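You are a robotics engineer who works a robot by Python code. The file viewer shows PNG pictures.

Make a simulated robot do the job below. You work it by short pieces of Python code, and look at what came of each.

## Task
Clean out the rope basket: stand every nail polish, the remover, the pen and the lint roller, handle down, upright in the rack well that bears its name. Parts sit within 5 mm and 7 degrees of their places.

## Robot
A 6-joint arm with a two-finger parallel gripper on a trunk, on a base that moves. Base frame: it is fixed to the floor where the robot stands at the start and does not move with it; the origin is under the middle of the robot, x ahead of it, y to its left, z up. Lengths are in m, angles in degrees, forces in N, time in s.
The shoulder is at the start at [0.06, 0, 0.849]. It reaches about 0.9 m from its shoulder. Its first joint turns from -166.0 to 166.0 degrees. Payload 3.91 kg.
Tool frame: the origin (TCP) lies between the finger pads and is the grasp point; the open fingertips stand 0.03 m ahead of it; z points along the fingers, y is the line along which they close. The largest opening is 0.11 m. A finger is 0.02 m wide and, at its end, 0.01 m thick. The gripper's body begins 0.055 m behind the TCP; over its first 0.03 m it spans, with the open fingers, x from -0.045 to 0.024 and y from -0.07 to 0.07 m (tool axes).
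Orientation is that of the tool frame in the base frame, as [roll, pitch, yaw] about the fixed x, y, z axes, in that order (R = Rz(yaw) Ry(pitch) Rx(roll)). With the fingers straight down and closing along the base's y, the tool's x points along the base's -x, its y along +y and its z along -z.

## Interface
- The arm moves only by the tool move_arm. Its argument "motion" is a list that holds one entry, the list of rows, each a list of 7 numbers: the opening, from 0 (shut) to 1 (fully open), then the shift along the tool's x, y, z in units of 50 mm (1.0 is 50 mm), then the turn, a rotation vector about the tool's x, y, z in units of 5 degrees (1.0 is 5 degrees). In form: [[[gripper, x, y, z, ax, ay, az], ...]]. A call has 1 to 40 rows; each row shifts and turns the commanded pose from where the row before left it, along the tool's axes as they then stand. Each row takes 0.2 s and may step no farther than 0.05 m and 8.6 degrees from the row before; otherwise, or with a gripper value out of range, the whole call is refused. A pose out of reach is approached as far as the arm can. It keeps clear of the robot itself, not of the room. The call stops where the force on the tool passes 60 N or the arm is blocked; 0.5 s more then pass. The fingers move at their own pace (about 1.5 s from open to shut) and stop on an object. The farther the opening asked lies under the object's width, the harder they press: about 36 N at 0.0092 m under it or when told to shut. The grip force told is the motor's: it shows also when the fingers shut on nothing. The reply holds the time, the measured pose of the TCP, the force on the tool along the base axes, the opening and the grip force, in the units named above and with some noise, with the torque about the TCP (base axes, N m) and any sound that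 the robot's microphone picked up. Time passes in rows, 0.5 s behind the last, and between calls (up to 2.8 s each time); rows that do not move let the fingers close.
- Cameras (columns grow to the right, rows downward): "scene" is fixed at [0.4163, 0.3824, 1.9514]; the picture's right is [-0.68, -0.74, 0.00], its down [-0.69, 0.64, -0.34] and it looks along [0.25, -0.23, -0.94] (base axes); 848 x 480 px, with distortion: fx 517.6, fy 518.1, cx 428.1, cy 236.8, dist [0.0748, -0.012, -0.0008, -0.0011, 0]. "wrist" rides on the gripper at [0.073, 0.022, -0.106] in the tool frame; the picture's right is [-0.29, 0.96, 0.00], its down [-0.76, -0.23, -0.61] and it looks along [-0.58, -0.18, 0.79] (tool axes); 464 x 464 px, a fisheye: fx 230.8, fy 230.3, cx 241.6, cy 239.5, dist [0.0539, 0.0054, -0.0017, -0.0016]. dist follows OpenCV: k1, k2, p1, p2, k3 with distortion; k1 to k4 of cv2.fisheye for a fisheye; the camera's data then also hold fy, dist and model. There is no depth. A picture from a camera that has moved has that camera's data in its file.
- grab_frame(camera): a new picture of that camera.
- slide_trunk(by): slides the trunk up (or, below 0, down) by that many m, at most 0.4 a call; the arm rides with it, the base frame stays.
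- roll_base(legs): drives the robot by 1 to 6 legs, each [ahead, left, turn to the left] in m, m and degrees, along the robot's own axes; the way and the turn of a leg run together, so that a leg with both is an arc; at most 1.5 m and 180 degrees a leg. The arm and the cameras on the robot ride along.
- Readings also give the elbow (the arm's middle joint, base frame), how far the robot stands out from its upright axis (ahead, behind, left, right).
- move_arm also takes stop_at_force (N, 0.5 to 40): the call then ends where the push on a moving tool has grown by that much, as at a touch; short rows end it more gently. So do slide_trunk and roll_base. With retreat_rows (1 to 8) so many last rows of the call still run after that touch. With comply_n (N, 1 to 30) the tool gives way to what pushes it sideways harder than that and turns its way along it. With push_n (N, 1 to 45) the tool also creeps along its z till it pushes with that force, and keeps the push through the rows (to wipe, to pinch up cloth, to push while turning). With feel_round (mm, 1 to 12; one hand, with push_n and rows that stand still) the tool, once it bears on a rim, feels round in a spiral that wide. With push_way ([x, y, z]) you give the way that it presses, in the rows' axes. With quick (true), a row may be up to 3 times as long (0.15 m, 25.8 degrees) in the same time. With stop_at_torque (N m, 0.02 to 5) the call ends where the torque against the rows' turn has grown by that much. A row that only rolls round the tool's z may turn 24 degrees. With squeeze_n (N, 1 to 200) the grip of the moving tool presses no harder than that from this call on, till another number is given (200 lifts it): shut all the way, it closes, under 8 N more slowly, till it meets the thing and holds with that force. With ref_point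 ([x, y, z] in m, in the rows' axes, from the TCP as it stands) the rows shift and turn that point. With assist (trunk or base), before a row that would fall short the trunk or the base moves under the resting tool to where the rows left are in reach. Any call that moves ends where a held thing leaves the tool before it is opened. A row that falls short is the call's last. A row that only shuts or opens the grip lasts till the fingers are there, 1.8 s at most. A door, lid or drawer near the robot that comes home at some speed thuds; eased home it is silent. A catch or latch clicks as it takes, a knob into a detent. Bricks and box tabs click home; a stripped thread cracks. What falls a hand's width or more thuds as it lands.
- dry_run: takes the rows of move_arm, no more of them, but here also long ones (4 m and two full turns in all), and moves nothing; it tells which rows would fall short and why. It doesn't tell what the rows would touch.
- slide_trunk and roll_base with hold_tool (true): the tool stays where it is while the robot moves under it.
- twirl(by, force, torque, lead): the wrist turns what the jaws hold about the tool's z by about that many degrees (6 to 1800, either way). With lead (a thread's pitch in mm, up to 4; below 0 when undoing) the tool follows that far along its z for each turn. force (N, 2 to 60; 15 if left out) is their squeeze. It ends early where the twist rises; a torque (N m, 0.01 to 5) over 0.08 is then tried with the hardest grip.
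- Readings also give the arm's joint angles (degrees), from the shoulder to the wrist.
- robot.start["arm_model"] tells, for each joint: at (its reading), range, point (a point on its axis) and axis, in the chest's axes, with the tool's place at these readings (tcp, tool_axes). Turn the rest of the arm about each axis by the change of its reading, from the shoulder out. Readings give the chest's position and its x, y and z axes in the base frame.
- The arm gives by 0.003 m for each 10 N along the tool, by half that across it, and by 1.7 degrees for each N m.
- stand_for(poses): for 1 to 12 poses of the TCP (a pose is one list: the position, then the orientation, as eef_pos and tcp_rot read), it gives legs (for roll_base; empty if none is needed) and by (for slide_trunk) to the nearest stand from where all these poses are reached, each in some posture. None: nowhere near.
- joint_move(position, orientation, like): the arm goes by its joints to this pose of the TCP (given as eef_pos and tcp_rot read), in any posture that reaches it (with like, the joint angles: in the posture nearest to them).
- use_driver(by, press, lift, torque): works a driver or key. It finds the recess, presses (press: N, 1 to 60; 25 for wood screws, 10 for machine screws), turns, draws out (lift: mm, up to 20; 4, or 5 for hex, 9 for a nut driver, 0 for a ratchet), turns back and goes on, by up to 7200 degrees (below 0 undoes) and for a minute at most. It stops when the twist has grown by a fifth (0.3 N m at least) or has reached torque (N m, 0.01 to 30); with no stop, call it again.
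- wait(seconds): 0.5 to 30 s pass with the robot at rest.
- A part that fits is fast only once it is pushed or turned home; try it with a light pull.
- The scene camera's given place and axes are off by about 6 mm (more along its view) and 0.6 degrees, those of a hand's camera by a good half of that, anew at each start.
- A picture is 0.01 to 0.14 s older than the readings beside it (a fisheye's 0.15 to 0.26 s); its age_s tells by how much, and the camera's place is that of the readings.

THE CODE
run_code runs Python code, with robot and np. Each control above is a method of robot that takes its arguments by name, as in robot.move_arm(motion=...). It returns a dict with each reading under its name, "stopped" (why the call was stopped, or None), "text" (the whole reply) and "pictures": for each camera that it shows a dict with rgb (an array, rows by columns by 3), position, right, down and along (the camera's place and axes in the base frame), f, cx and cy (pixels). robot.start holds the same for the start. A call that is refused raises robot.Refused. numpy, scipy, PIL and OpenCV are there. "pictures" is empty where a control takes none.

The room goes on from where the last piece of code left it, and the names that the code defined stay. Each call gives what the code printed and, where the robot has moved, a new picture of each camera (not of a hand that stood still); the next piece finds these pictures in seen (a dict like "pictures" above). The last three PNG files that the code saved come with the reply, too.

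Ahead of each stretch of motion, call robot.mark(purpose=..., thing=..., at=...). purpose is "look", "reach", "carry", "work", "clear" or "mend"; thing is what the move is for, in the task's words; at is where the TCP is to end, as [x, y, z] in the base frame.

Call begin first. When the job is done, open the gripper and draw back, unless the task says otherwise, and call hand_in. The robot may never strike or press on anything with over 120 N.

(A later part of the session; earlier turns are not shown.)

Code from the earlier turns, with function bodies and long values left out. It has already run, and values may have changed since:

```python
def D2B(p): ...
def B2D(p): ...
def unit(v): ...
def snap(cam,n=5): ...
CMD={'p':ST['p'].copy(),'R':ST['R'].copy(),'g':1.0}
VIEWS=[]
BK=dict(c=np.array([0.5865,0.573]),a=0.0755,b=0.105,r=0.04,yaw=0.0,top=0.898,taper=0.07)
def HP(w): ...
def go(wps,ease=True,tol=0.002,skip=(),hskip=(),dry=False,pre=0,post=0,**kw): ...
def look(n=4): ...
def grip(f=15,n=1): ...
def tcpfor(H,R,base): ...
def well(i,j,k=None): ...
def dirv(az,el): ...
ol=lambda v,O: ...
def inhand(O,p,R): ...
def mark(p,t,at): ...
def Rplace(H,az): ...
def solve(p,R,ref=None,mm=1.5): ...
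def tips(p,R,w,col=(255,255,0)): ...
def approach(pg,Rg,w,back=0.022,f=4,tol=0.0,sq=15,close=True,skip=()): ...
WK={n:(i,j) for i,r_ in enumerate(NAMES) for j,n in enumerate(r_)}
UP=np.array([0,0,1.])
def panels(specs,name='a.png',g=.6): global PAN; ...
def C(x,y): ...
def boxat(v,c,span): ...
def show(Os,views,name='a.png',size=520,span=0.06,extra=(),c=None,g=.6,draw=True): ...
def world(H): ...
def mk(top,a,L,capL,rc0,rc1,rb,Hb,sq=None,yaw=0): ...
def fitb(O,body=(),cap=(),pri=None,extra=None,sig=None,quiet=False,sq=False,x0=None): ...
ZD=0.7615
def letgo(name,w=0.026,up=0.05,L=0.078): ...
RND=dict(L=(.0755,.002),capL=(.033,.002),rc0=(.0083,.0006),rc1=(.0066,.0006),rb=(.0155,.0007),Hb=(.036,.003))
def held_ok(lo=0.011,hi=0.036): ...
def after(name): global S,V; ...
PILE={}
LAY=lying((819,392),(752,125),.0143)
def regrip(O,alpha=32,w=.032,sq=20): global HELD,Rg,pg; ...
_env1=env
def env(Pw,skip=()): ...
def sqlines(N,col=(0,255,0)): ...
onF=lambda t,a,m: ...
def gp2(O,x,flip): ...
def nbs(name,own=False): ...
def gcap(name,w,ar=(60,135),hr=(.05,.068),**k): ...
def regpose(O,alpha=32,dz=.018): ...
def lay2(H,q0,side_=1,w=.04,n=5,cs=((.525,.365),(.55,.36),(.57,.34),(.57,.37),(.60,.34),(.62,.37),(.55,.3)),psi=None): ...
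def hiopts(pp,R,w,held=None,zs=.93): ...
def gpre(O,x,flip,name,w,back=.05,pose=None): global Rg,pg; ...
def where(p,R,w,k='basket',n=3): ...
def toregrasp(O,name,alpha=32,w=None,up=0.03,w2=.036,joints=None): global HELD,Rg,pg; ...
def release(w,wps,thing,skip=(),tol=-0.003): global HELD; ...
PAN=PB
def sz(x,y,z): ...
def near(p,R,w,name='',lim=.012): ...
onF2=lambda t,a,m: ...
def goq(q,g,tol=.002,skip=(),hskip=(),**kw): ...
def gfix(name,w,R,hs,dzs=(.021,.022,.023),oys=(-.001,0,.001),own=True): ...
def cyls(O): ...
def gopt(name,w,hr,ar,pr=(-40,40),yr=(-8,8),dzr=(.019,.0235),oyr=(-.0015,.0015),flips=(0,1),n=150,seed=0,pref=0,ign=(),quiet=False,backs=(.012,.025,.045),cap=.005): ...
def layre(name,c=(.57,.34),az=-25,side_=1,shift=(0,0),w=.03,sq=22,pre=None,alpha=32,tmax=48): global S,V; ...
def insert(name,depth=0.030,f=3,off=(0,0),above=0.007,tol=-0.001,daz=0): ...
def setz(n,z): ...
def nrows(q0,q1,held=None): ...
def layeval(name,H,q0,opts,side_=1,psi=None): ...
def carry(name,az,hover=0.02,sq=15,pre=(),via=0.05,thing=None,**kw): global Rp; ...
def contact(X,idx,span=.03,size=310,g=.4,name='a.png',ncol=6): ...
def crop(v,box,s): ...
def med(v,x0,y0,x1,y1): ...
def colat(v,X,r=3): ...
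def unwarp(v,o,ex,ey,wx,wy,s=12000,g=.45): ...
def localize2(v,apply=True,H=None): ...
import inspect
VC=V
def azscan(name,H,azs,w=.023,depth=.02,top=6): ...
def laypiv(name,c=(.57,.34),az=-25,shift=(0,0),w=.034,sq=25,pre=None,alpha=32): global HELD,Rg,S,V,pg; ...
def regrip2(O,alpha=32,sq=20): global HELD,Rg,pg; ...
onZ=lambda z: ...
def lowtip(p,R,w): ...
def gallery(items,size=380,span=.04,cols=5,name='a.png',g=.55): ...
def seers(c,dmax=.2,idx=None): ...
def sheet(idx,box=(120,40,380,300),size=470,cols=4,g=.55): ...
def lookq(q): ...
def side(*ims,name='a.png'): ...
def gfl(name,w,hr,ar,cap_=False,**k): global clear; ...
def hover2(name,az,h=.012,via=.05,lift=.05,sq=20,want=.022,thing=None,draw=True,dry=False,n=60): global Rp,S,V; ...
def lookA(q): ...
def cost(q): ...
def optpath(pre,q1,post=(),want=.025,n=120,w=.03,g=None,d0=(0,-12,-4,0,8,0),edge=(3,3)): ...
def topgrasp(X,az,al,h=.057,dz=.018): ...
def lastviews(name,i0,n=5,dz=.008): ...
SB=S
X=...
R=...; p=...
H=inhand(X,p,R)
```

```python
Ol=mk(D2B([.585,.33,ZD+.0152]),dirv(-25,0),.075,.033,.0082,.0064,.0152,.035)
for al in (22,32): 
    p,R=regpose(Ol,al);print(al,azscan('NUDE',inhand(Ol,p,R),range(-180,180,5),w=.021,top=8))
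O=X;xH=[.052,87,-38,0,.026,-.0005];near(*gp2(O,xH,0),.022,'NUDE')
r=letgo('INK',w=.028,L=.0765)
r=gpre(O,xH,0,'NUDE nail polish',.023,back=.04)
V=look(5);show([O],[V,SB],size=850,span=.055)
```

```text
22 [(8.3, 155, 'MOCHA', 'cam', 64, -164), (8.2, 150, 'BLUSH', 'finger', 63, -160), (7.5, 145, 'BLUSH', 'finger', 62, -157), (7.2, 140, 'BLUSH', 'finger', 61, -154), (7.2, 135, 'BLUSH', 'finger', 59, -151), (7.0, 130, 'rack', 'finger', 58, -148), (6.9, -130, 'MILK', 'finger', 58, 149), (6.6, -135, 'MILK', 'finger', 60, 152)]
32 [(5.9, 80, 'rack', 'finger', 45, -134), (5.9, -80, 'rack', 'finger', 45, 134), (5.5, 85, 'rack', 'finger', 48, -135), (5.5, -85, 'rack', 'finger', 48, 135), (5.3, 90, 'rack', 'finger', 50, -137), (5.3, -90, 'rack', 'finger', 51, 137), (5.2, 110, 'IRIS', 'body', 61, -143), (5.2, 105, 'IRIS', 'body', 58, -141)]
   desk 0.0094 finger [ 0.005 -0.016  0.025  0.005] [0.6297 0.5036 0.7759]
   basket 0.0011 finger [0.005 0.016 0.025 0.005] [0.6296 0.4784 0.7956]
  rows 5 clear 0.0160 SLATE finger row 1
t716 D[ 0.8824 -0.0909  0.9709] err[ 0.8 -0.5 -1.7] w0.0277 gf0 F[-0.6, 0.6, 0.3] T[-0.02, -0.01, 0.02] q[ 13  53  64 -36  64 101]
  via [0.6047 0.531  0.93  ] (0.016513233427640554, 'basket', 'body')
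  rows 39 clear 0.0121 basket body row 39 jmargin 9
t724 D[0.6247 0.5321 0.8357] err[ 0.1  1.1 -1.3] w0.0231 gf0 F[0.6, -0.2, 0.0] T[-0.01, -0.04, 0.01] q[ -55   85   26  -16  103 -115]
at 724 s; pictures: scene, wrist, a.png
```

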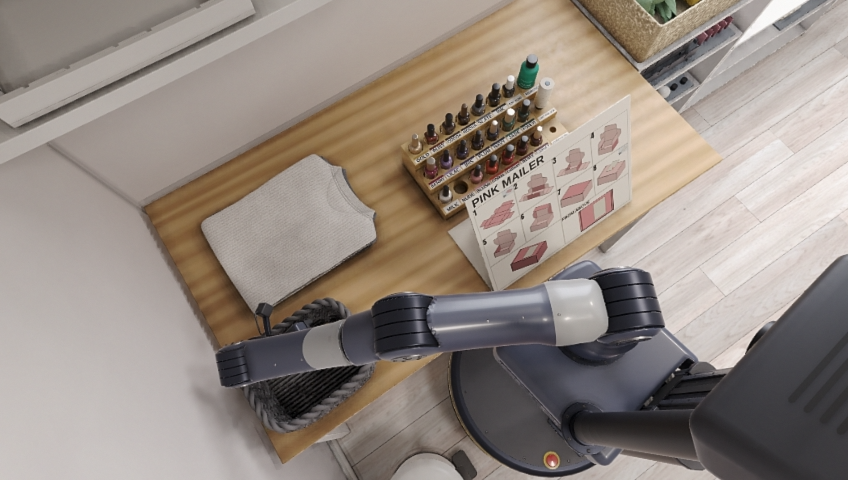

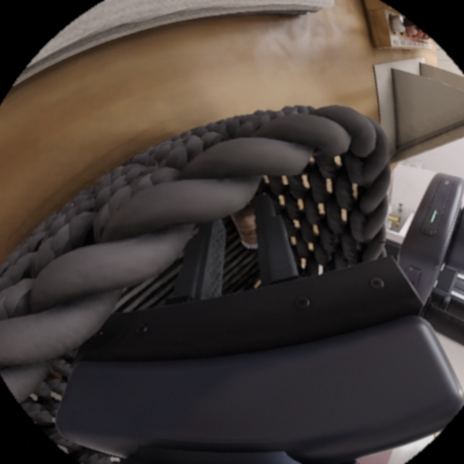

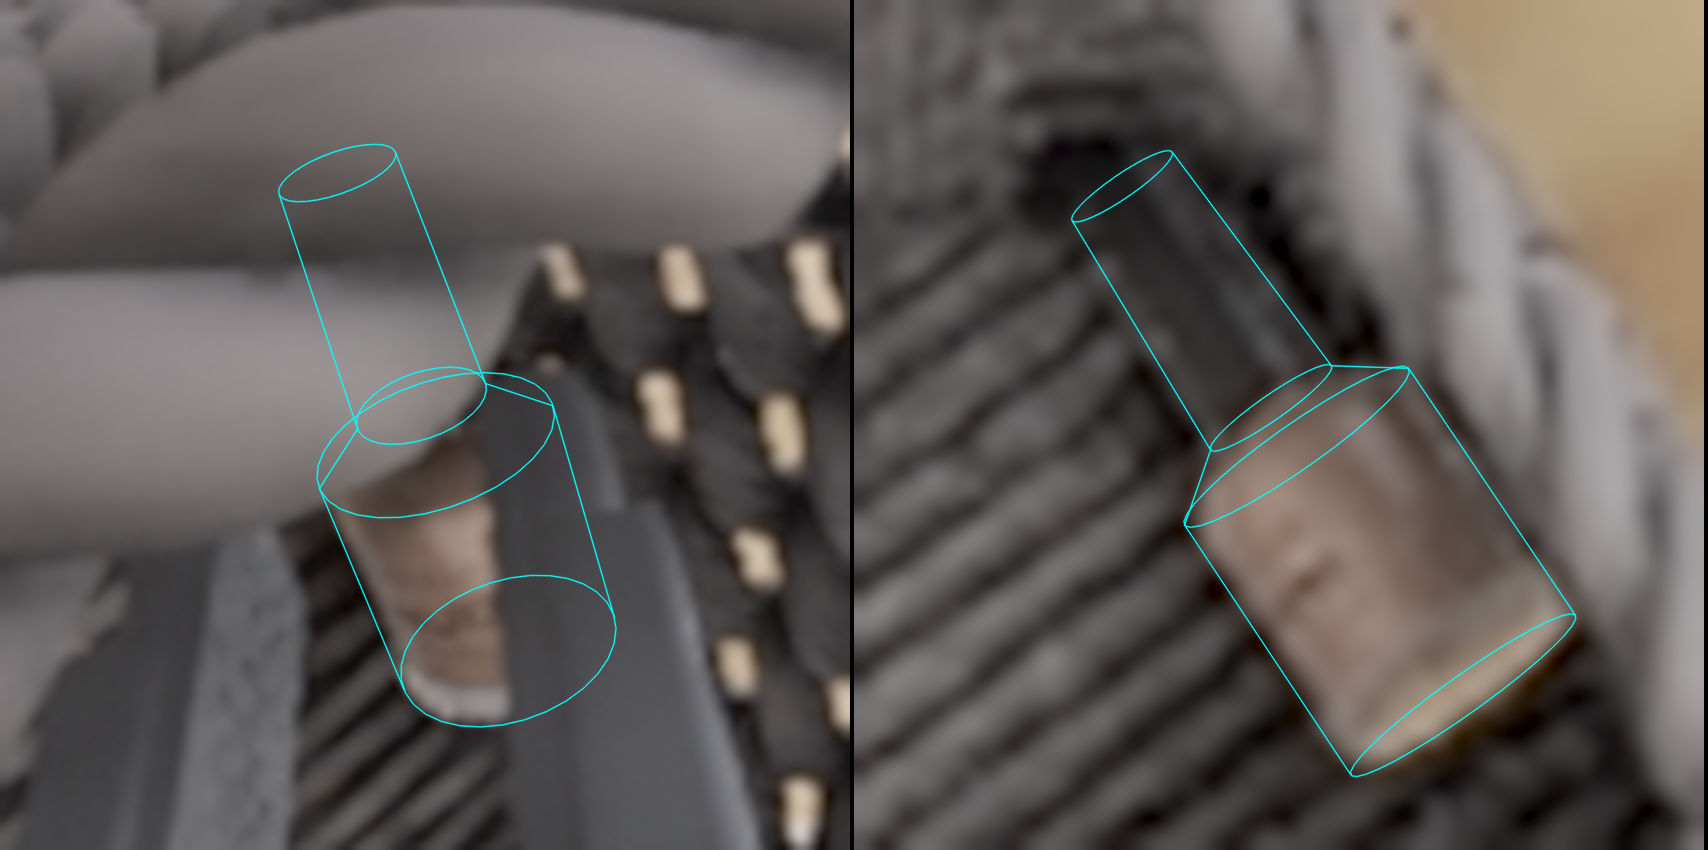

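```python
pg,Rg=gp2(O,[.052,87,-38,0,.025,-.0003],0);mark('reach','NUDE nail polish',pg)
r=approach(pg,Rg,.023,f=3,tol=-.002,close=False)
V=look(4);S=snap('scene',6);show([O],[V,S],size=750,span=.055)
```

```text
rows 8 clear -0.0004 basket finger row 8 jmargin 13
t726 D[0.6253 0.51   0.8102] err[ -2.5 -21.3 -26.3] w0.0231 gf0 F[0.4, -0.7, -0.8] T[-0.01, -0.01, 0.01] q[ -54   84   33  -17   97 -115] STOP: stopped in row 7: the force on the tool changed by as much as was asked; the commanded pose now lies on the row's line, as far along as the tool got
  left to go 0.0069
at 726 s; pictures: scene, wrist, a.png
```

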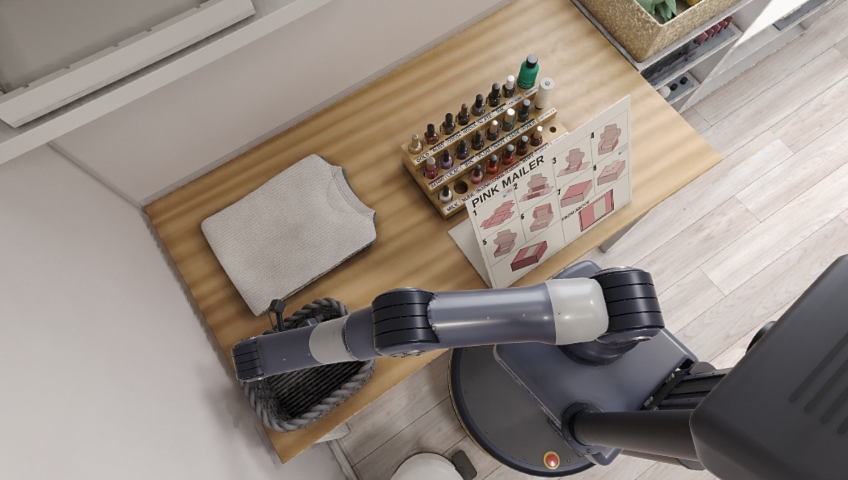

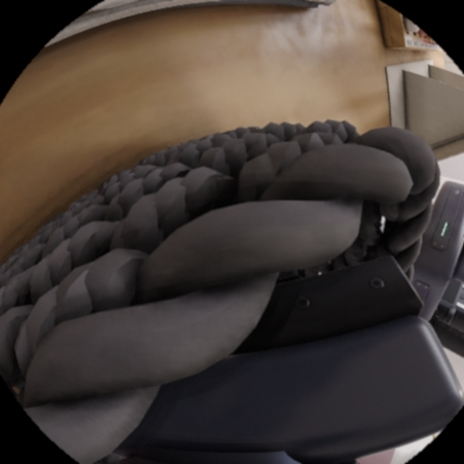

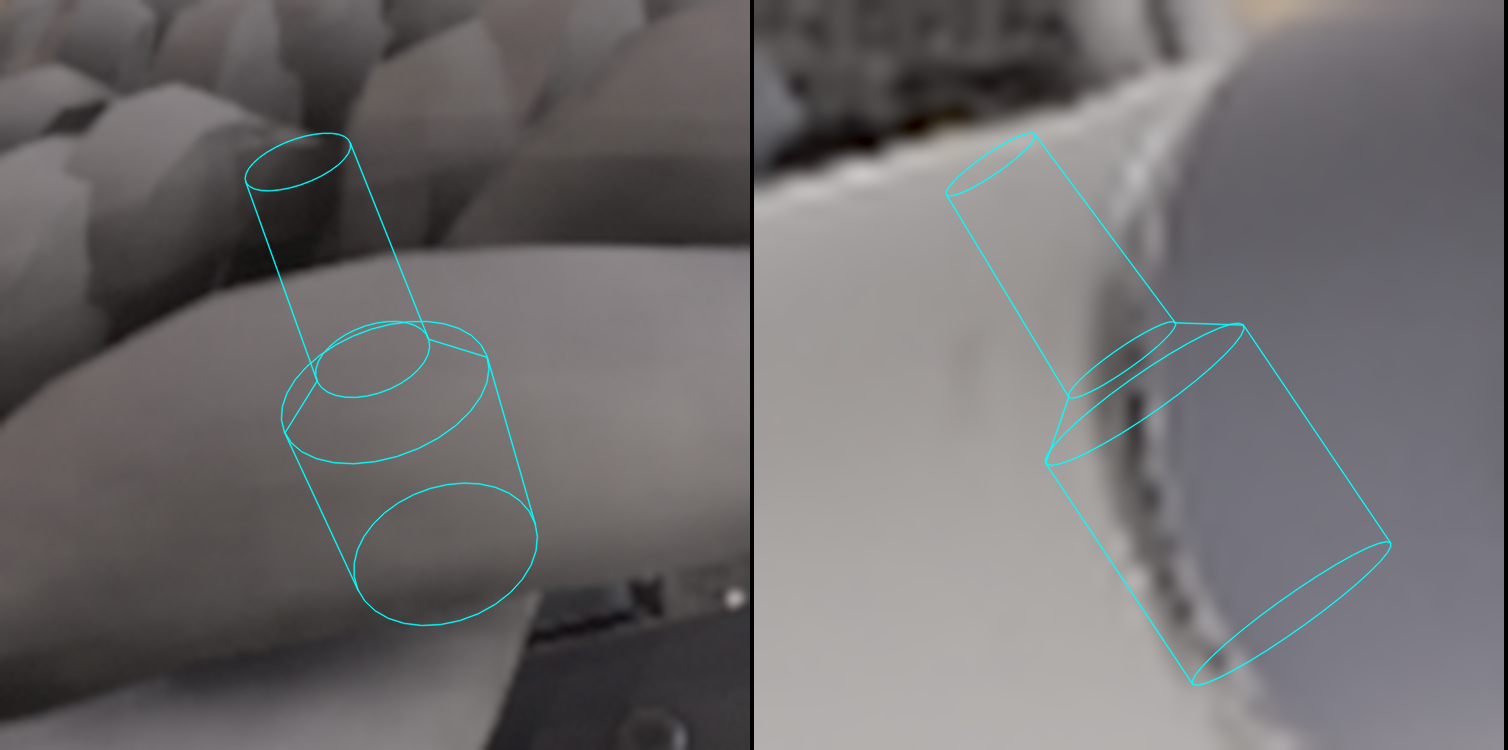

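```python
print(r['text'][:1500]);near(CMD['p'],CMD['R'],.023,'NUDE',lim=.03)
Pn,lab_=HP(.023);Xw=Pn[:,:3]@CMD['R'].T+CMD['p'];dd=env(Xw)['basket']-Pn[:,3]
for L_ in set(lab_):
    m=np.array([l==L_ for l in lab_]);i=np.where(m)[0][dd[m].argmin()];print(L_,'%.4f'%dd[i],np.round(Pn[i],3),B2D(Xw[i]))
```

```text
clock: 726.0
eef_pos: [0.692, 0.415, 0.8102]
tcp_rot: [141.8, 0.1, -8.3]
contact_force: [0.4, -0.7, -0.8]
torque: [-0.01, -0.01, 0.01]
width: 0.0231
gripper_force: 0.1
joint angles: [-53.9, 84.5, 0.0, 33.0, -16.7, 96.9, -114.7]
elbow: [0.5438, 0.3084, 1.1549]
joints allow a turn about the tool's z of: [280.0, -50.0]
trunk travel left (down, up): [-0.529, 0.061]
robot x, y, heading: [0.2694, 0.0183, -0.3]
stands out: [0.528, 0.296, 0.588, 0.296]
chest position: [0.2708, 0.0226, 1.0892]
chest axes: [[1.0, -0.0014, -0.0007], [0.0014, 1.0, -0.0018], [0.0007, 0.0018, 1.0]]
stopped in row 7: the force on the tool changed by as much as was asked; the commanded pose now lies on the row's line, as far along as the tool got
   desk 0.0135 finger [ 0.005 -0.017  0.025  0.005] [0.6302 0.5079 0.78  ]
   basket 0.0037 finger [0.005 0.017 0.025 0.005] [0.6302 0.4812 0.8011]
   n_pen 0.0244 finger [ 0.005 -0.018  0.001  0.006] [0.6303 0.5235 0.7983]
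body 0.0111 [ 0.016 -0.047 -0.063  0.008] [0.6414 0.5859 0.8306]
finger 0.0037 [0.005 0.017 0.025 0.005] [0.6302 0.4812 0.8011]
wrist 0.0349 [ 0.     0.    -0.205  0.054] [0.6257 0.6368 0.9713]
flange 0.0096 [ 0.     0.    -0.135  0.037] [0.6255 0.5935 0.9163]
cam 0.0132 [ 0.08   0.024 -0.115  0.022] [0.7055 0.5622 0.9153]
carrier 0.0224 [ 0.004 -0.019 -0.062  0.009] [0.6294 0.5633 0.8472]
at 726 s; pictures: none, as the robot has not moved
```

```python
p0,R0=CMD['p'].copy(),CMD['R'].copy();tip0=p0+R0@[0,.0115+.009,.03];print(B2D(tip0))
for ph,w_,dn in ((-38,.020,.007),(-35,.020,.0075),(-33,.020,.008),(-31,.020,.0085)):
    _,R=gp2(O,[.052,87,ph,0,.025,0],0);p=tip0+D2B([-.0005,.0008,-dn])-D2B([0,0,0])-R@[0,w_/2+.009,.03];Hh=inhand(O,p,R);c=Hh['b']+Hh['a']*.052
    print(ph,'cap in tool',np.round(c,4),'low %.4f'%lowtip(p,R,w_));near(p,R,w_,'NUDE',lim=.008)
    Xw=Pn[:,:3]@R.T+p;dd=env(Xw)['basket']-Pn[:,3];print('   ',{L_:round(float(dd[np.array([l==L_ for l in lab_])].min()),4) for L_ in ('body','flange','cam')})
```

```text
[0.6252 0.4753 0.7993]
-38 cap in tool [-0.0001  0.0037  0.027 ] low 0.7689
   basket 0.0049 finger [0.005 0.015 0.025 0.005] [0.6298 0.4824 0.7938]
    {'body': 0.0114, 'flange': 0.007, 'cam': 0.009}
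-35 cap in tool [-0.0001  0.0039  0.0274] low 0.7700
   basket 0.0048 finger [0.005 0.015 0.025 0.005] [0.6297 0.4823 0.7936]
    {'body': 0.0117, 'flange': 0.01, 'cam': 0.0114}
-33 cap in tool [-0.      0.0041  0.0275] low 0.7706
   basket 0.0047 finger [0.005 0.015 0.025 0.005] [0.6297 0.4822 0.7933]
    {'body': 0.0116, 'flange': 0.0119, 'cam': 0.0129}
-31 cap in tool [-0.      0.0042  0.0276] low 0.7712
   basket 0.0047 finger [0.005 0.015 0.025 0.005] [0.6297 0.4822 0.793 ]
    {'body': 0.0104, 'flange': 0.0139, 'cam': 0.0143}
at 726 s; pictures: none, as the robot has not moved
```

```python
_,R=gp2(O,[.052,87,-33,0,.025,0],0);w_=.020;p=tip0+D2B([-.0005,.0008,-.0105])-D2B([0,0,0])-R@[0,w_/2+.009,.03];print(lowtip(p,R,w_))
r=go([dict(p=p,R=R,g=w_/.11,v=.004,wv=3)],tol=-.002,stop_at_force=3);Hh=inhand(O,CMD['p'],CMD['R']);print('cap in tool',np.round(Hh['b']+Hh['a']*.052,4),'low %.4f'%lowtip(CMD['p'],CMD['R'],w_))
```

```text
0.7680983153219599
  rows 3 clear 0.0043 basket finger row 1 jmargin 20
t727 D[0.6244 0.5111 0.8067] err[-0.7  1.2 -3.5] w0.0200 gf0 F[-1.1, 1.0, -0.6] T[-0.03, -0.01, -0.03] q[ -54   82   37  -16   92 -114] STOP: stopped in row 3: the force on the tool changed by as much as was asked; the commanded pose now lies on the row's line, as far along as the tool got
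cap in tool [0.0004 0.0049 0.0296] low 0.7712
at 728 s; pictures: scene, wrist
```

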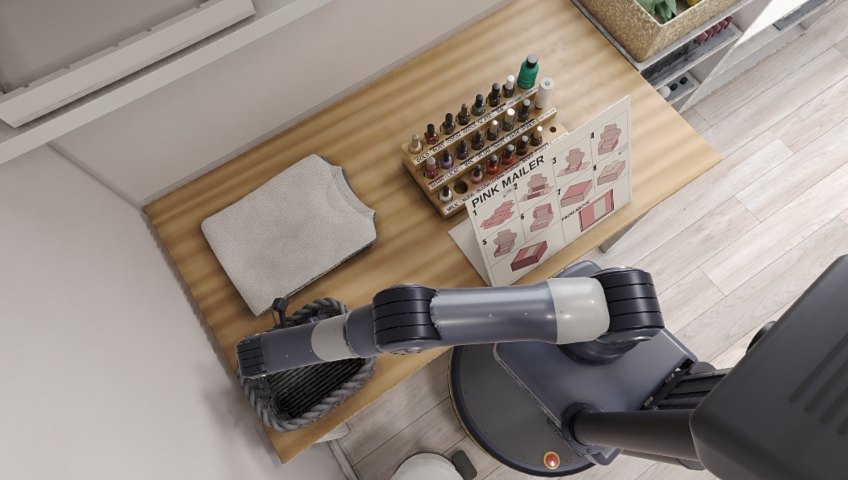

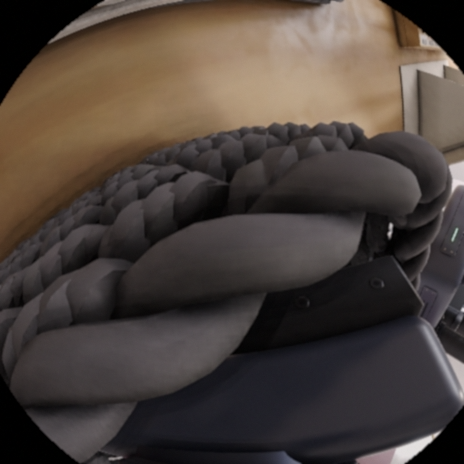

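```python
r=grip(10)
```

```text
t729 D[0.6243 0.5108 0.807 ] err[-0.2 -0.3  0.3] w0.0150 gf10 F[0.2, -0.3, 2.2] T[-0.05, 0.09, 0.03] q[ -54   82   38  -15   91 -114] mean force: [0.19, -0.25, 0.59]
at 729 s; pictures: scene, wrist
```

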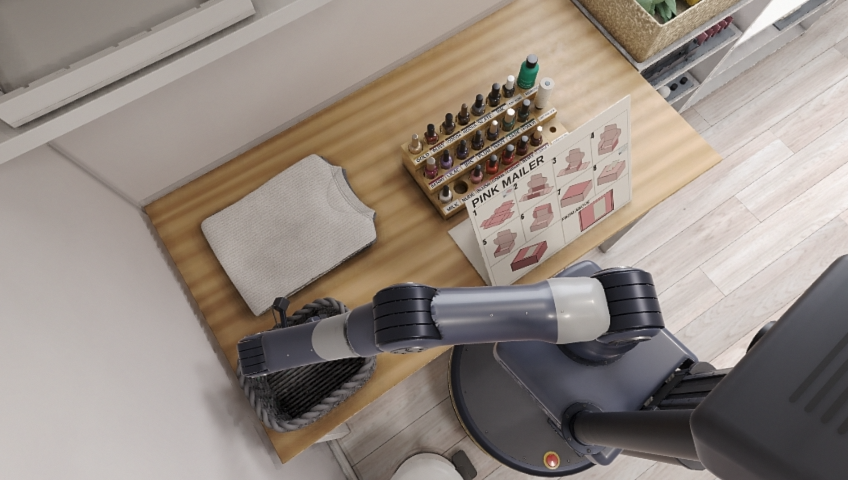

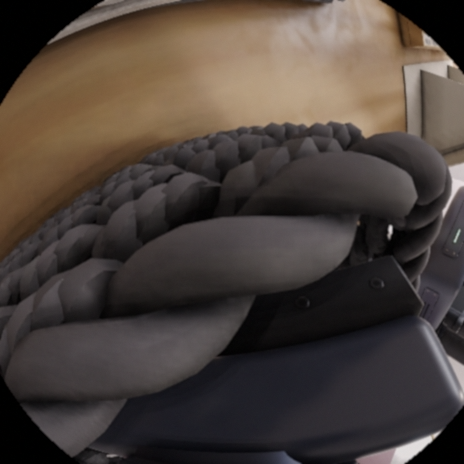

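```python
HELD=inhand(O,CMD['p'],CMD['R']);HELD['b'][1]=0;HELD['a'][1]=0;HELD['a']=unit(HELD['a']);HELD['b'][2]-=.002;PILE.pop('NUDE');p0=CMD['p'].copy();z0=D2B([0,0,0])
_,R=gp2(O,[.052,87,-12,0,.025,0],0);gpt=p0+CMD['R'][:,2]*.027
p1=gpt+D2B([-.022,.04,.014])-z0-R[:,2]*.027;near(p1,R,.016,'',lim=.015)
mark('carry','NUDE nail polish',p1)
r=go([dict(p=p0+D2B([-.003,.006,.006])-z0,v=.007),dict(p=p1,R=R,v=.014,wv=6)],tol=-.002,squeeze_n=20,hskip=('basket',));print(held_ok())
V=look(4);show([world(HELD)],[V],size=800,span=.055,extra=tips(CMD['p'],CMD['R'],.015))
```

```text
rows 8 clear 0.0059 desk held row 1 jmargin 22
t731 D[0.6035 0.5394 0.8254] err[ 0.9 -1.9  0.4] w0.0146 gf22 F[0.9, 0.5, -0.6] T[-0.01, 0.02, -0.05] q[ -53   69   58   -6   64 -117]
True
at 731 s; pictures: scene, wrist, a.png
```

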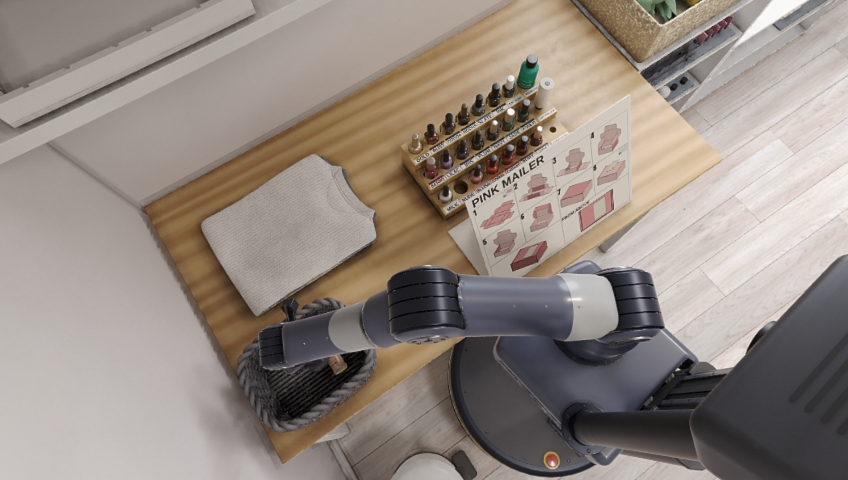

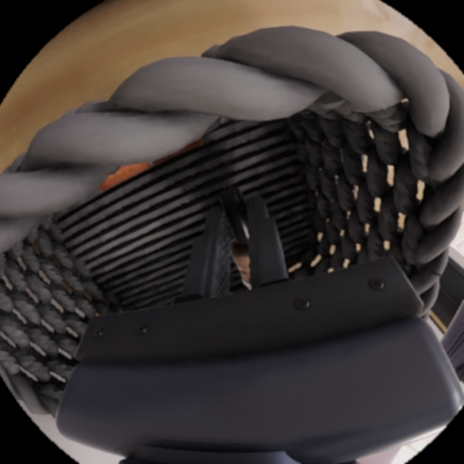

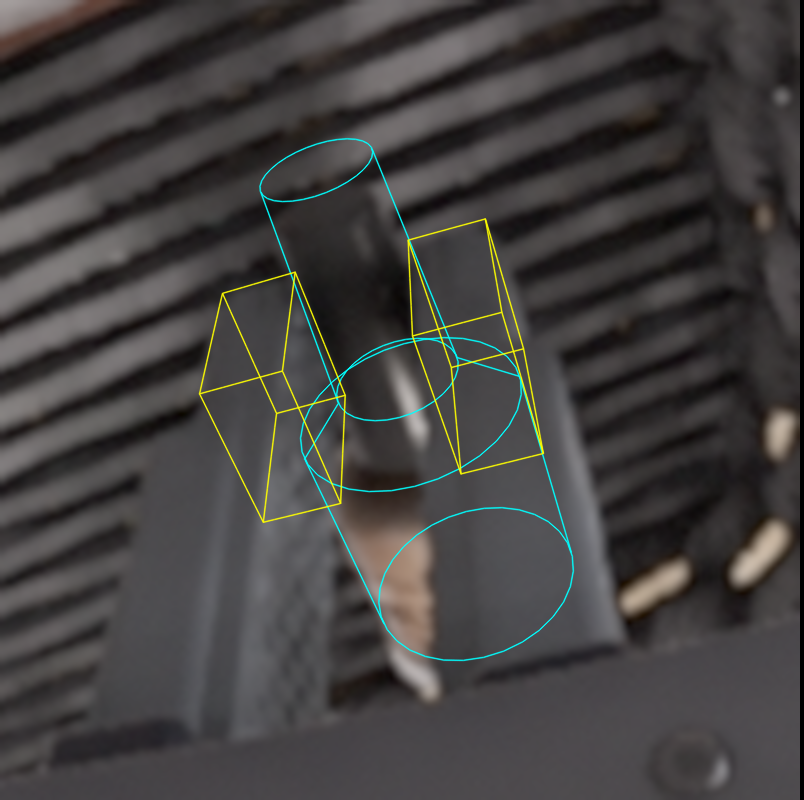

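```python
S=snap('scene',8);show([world(HELD)],[V,S],size=800,span=.055,draw=False,g=.5)
```

```text
at 731 s; pictures: a.png
```

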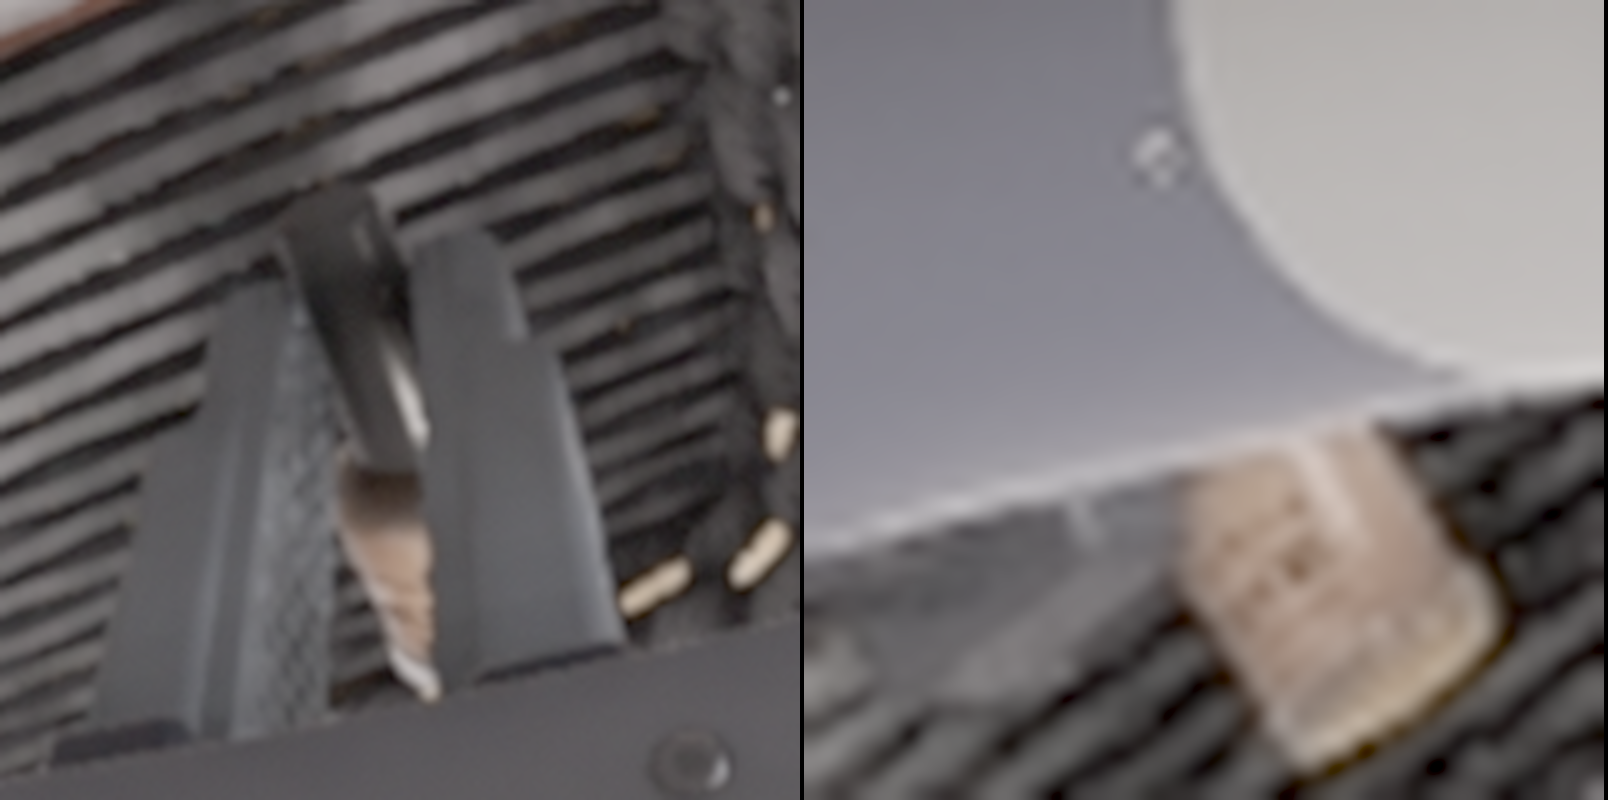

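```python
p_,R_=CMD['p'].copy(),CMD['R'].copy()
ex=lambda t,a,m:np.array([((t-a*.022-p_)@R_[:,1])/.0005,(a@R_[:,1])/.015])
O2=fitb(world(HELD),body=[(338,510),(365,590),(392,665),(425,698),(1180,590),(1240,690),(1290,755),(1410,465),(1490,580),(1430,705),(1350,758)],cap=[(280,235),(305,320),(340,420),(378,200),(400,250),(335,183),(300,198)],pri=dict(RND,L=(.0748,.0007)),extra=ex,sig=(.01,.3))
H=inhand(O2,p_,R_);print([np.round(H['b']+H['a']*h,4) for h in (0,.052,.075)]);show([O2],[V,S],size=700,span=.055)
```

```text
  top [0.6198 0.5361 0.7953] base [0.5448 0.533  0.8024] +- [0.6 0.5 1.9] az/el [ 2. -5.] {'L': np.float64(75.5), 'capL': np.float64(32.6), 'rc0': np.float64(8.7), 'rc1': np.float64(6.5), 'rb': np.float64(15.9), 'Hb': np.float64(36.0)} res [-3.3 -0.5  1.8  0.6 -0.3  0.3 -0.7  0.7  1.2  0.   0.5 -0.2  0.9  0.8 -0.4 -0.7  0.4  0.2]
[array([-0.058 ,  0.0016,  0.024 ]), array([-0.0062, -0.0004,  0.0282]), array([ 0.0167, -0.0013,  0.0301])]
at 731 s; pictures: a.png
```

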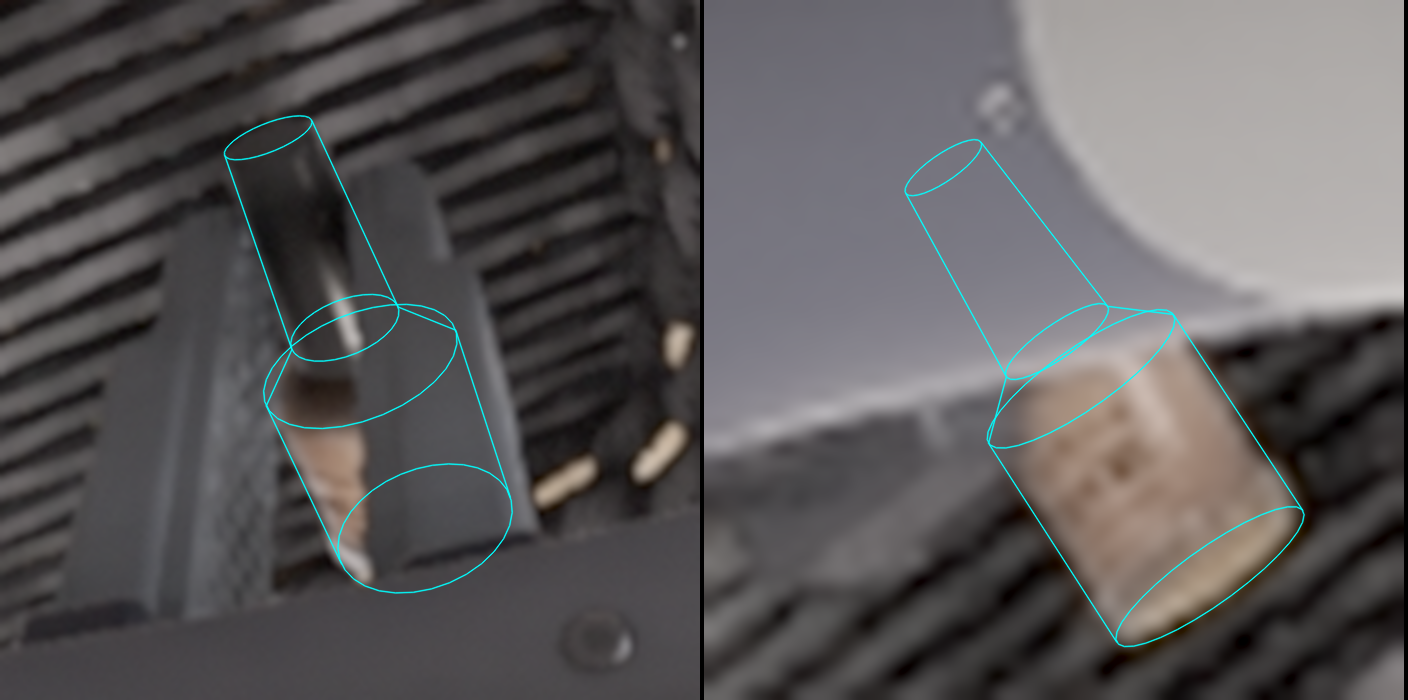

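```python
V1=V;r=robot.wait(seconds=3);print(r['width'],r['gripper_force'],r['contact_force']);V=look(6)
bx=boxat(V,O2['b']+O2['a']*.04,.045);panels([(V1,bx,700/(bx[2]-bx[0]),ol(V1,O2)),(V,bx,700/(bx[2]-bx[0]),ol(V1,O2))],g=.5)
```

```text
0.0146 20.9 [-1.4, -0.4, -0.8]
at 734 s; pictures: scene, wrist, a.png
```

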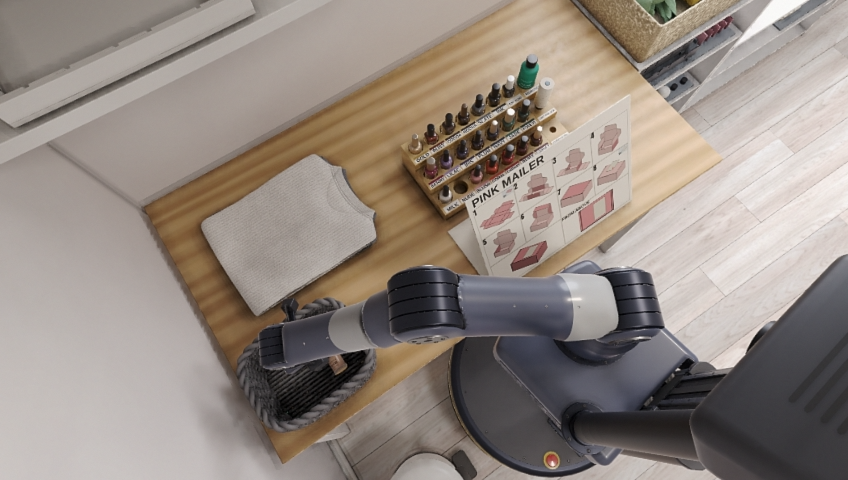

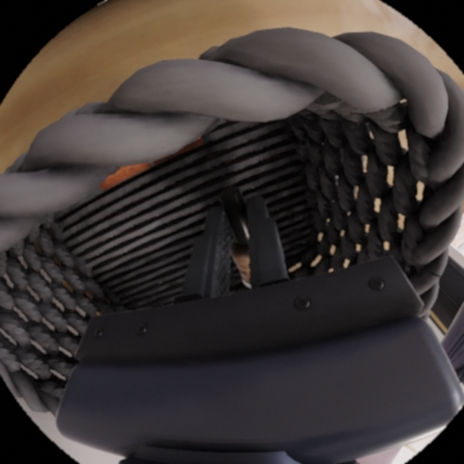

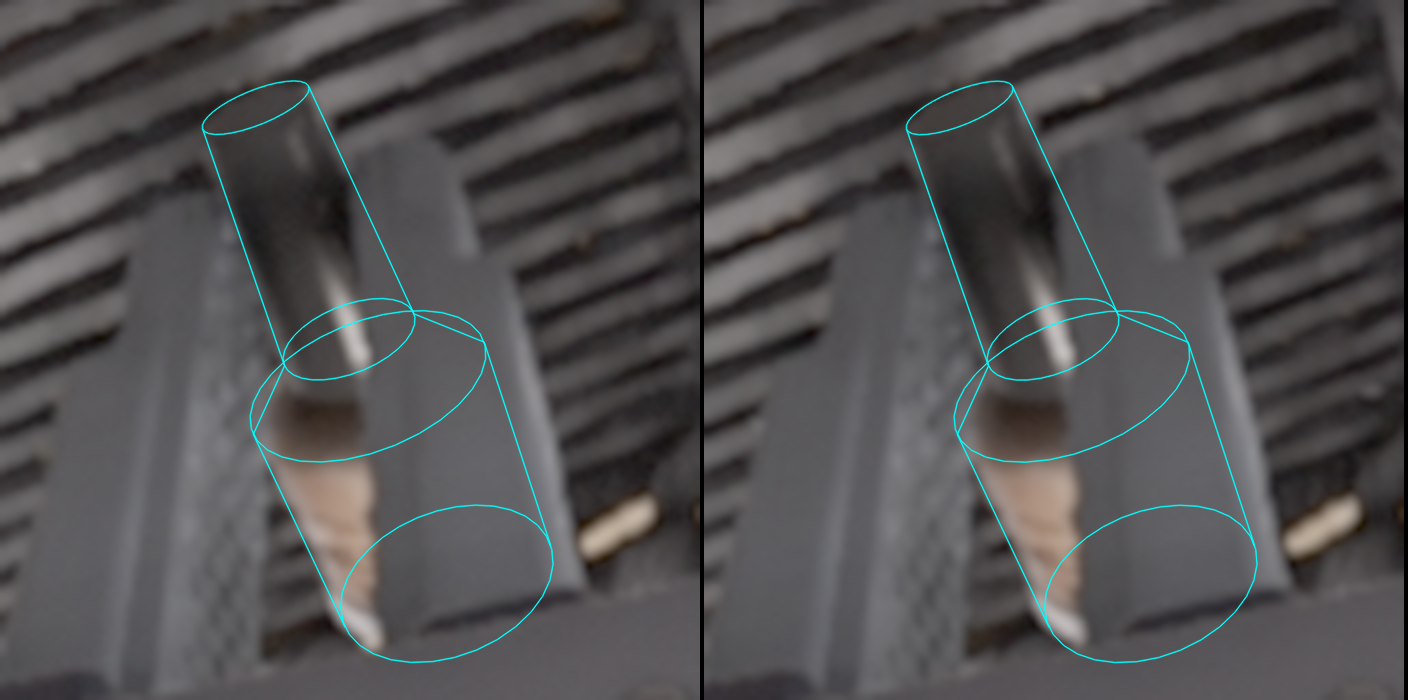

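```python
t_=np.array([.0155,0,.0275]);HELD=mk(t_,unit(t_-np.array([-.059,0,.023])),.075,.033,.0082,.0064,.0152,.035)
r=layre('NUDE nail polish',side_=-1,shift=(0,0),w=.038,sq=20)
```

```text
rows 15 clear 0.0183 desk held row 15 jmargin 42
t737 D[0.5713 0.3385 0.8201] err[-0.5 -0.7 -1.1] w0.0146 gf21 F[-0.5, 0.4, -1.0] T[-0.01, 0.0, 0.01] q[-41  50 107  -8  22 -98]
  rows 7 clear 0.0074 desk finger row 7 jmargin 45
t739 D[0.5719 0.3396 0.8031] err[  0.4   0.6 -17.7] w0.0146 gf21 F[0.3, 0.2, -0.7] T[0.01, -0.03, -0.01] q[-41  53 106  -9  20 -97] STOP: stopped in row 7: the force on the tool changed by as much as was asked; the commanded pose now lies on the row's line, as far along as the tool got
  above plan by -0.0001
  by joints
  rows 27 clear 0.0030 start contact row 0
t745 D[0.6079 0.3222 0.822 ] err[ 0.  -0.2  0.3] w0.0368 gf0 F[0.8, 0.5, 0.3] T[0.0, 0.03, 0.05] q[-14  71  79  39  80  22]
at 745 s; pictures: scene, wrist, a.png
```

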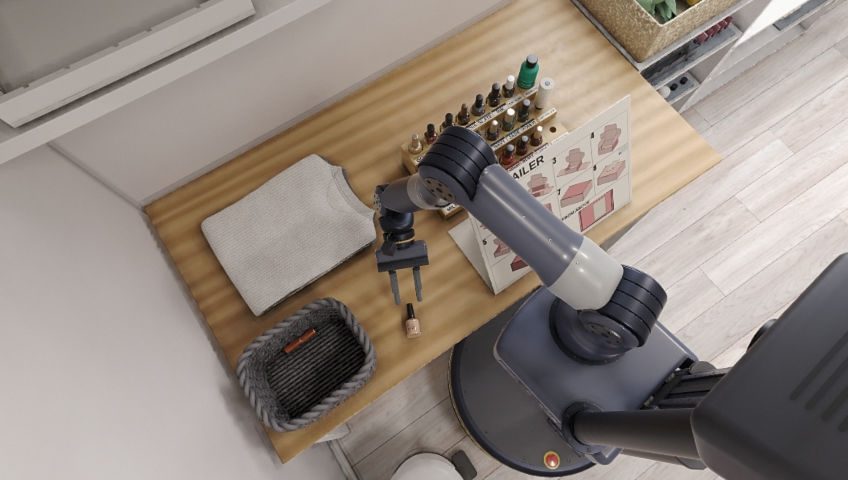

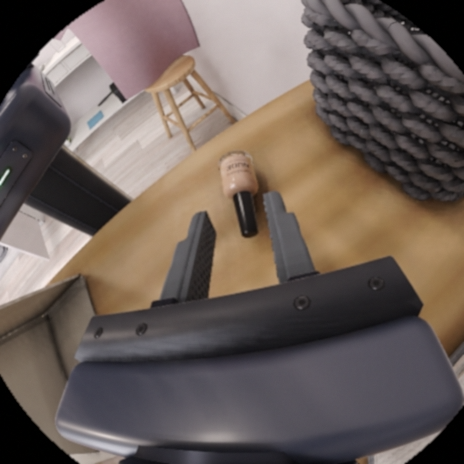

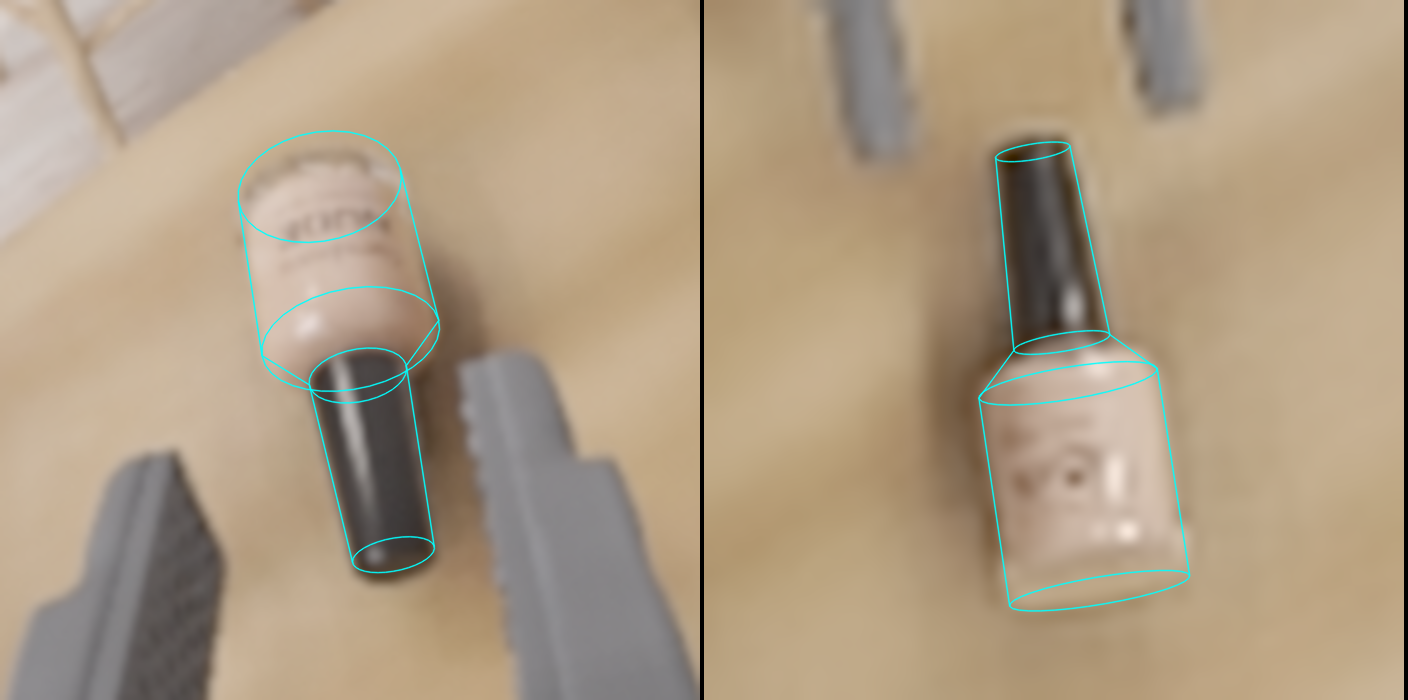

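```python
O=mk(LAY['b']+LAY['a']*.0762,LAY['a'],.075,.033,.0082,.0064,.0152,.035)
r=regrip(O);print(held_ok());print(azscan('NUDE',HELD,range(-180,180,5),w=.021,top=6))
for az in (-82,):
    R=Rplace(HELD,az);p=tcpfor(HELD,R,well(*WK['NUDE'])-[0,0,.02]);near(p,R,.021,'',lim=.016)
if held_ok(): r=hover2('NUDE',-82,n=80,want=.02)
```

```text
rows 7 clear 0.0038 desk finger row 7 jmargin 35
t748 D[0.5855 0.3329 0.7872] err[-0.3  0.3 -0.6] w0.0324 gf0 F[0.4, 0.7, 0.5] T[0.02, 0.01, 0.0] q[-16  75  80  42  76  20]
t749 D[0.5858 0.3326 0.7877] err[ 0.1 -0.1  0.1] w0.0149 gf18 F[0.0, 0.8, -0.6] T[0.01, 0.01, -0.02] q[-16  75  80  42  76  20] mean force: [-0.01, -0.1, 0.51]
True
[(5.8, 80, 'rack', 'finger', 45, -134), (5.8, -80, 'rack', 'finger', 45, 134), (5.5, 85, 'rack', 'finger', 48, -135), (5.5, -85, 'rack', 'finger', 48, 135), (5.3, 90, 'rack', 'finger', 51, -136), (5.3, -90, 'rack', 'finger', 51, 136)]
   rack 0.0057 finger [0.005 0.015 0.025 0.005] [0.7685 0.0734 0.8228]
   MILK 0.0074 finger [ 0.005  0.016 -0.015  0.006] [0.7665 0.0945 0.8568]
  mid [ 15. -12. -18.  -6.   7.  -1.] clear 0.021
  rows 21 clear 0.0100 rack held row 20 jmargin 37
t753 D[0.7527 0.0787 0.8783] err[ 0.1 -1.5 -0.4] w0.0149 gf18 F[-0.1, -0.6, -0.4] T[0.04, -0.04, -0.01] q[ -8  50  95 -44  49 131]
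  localize: only 0 wells
at 753 s; pictures: scene, wrist, a.png
```

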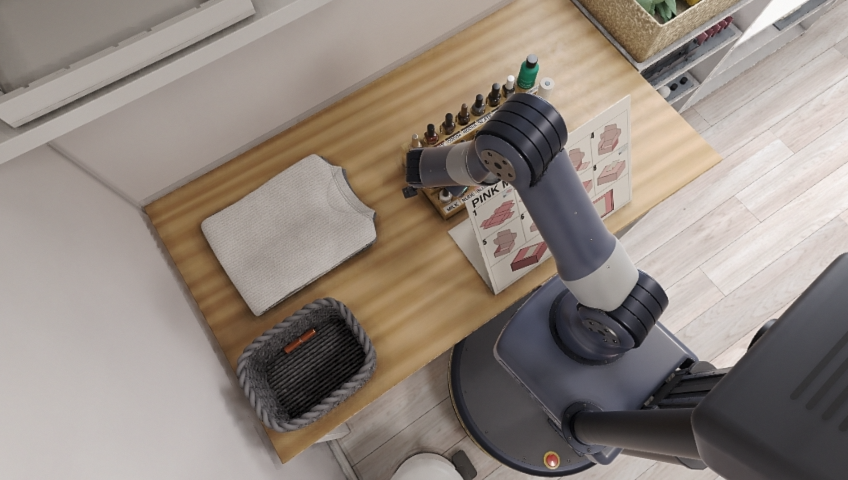

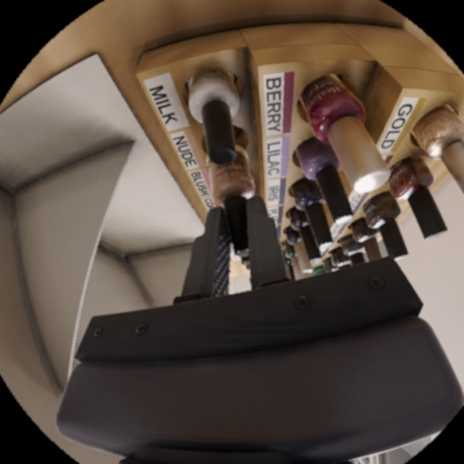

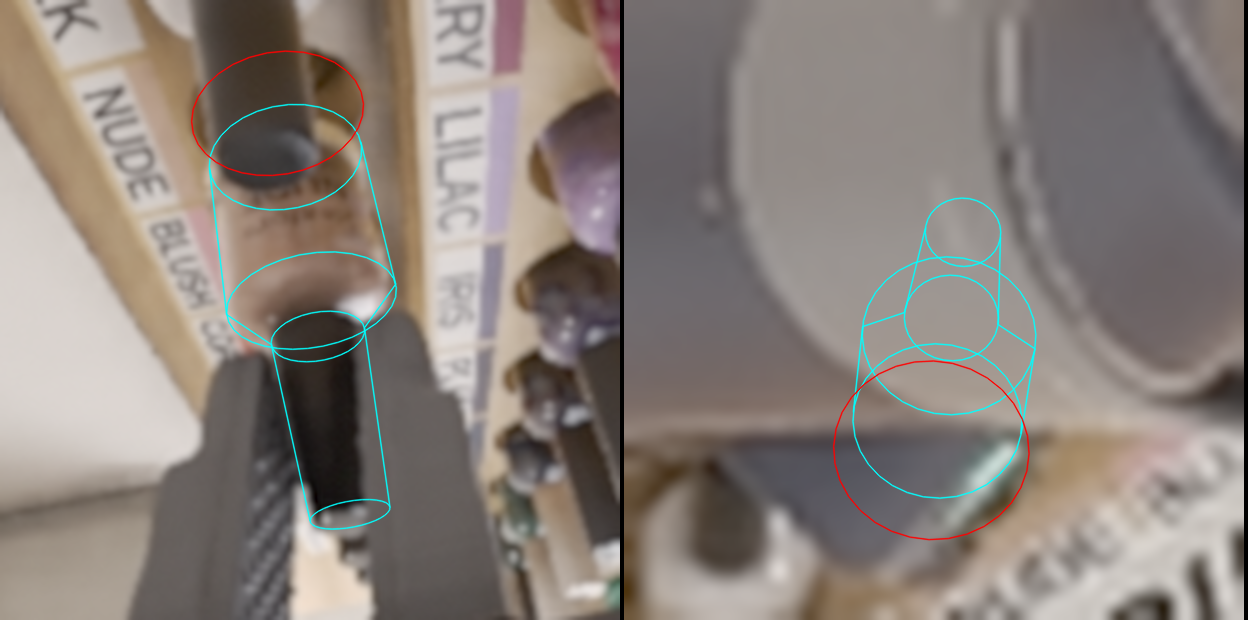

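```python
d=insert('NUDE',tol=-.004,depth=.027,off=(.0003,0));after('NUDE');SB=S;PB=[PAN[0]]
```

```text
rows 10 clear 0.0028 MILK finger row 10 jmargin 37
t756 D[0.7526 0.0792 0.8482] err[  0.1  -0.5 -30.3] w0.0149 gf18 F[-0.5, 0.6, -1.0] T[0.0, 0.01, 0.01] q[ -8  55  94 -46  47 134] STOP: stopped in row 9: the force on the tool changed by as much as was asked; the commanded pose now lies on the row's line, as far along as the tool got
  base rel. well [ 0.     -0.0008 -0.0185]
at 756 s; pictures: scene, wrist, a.png
```

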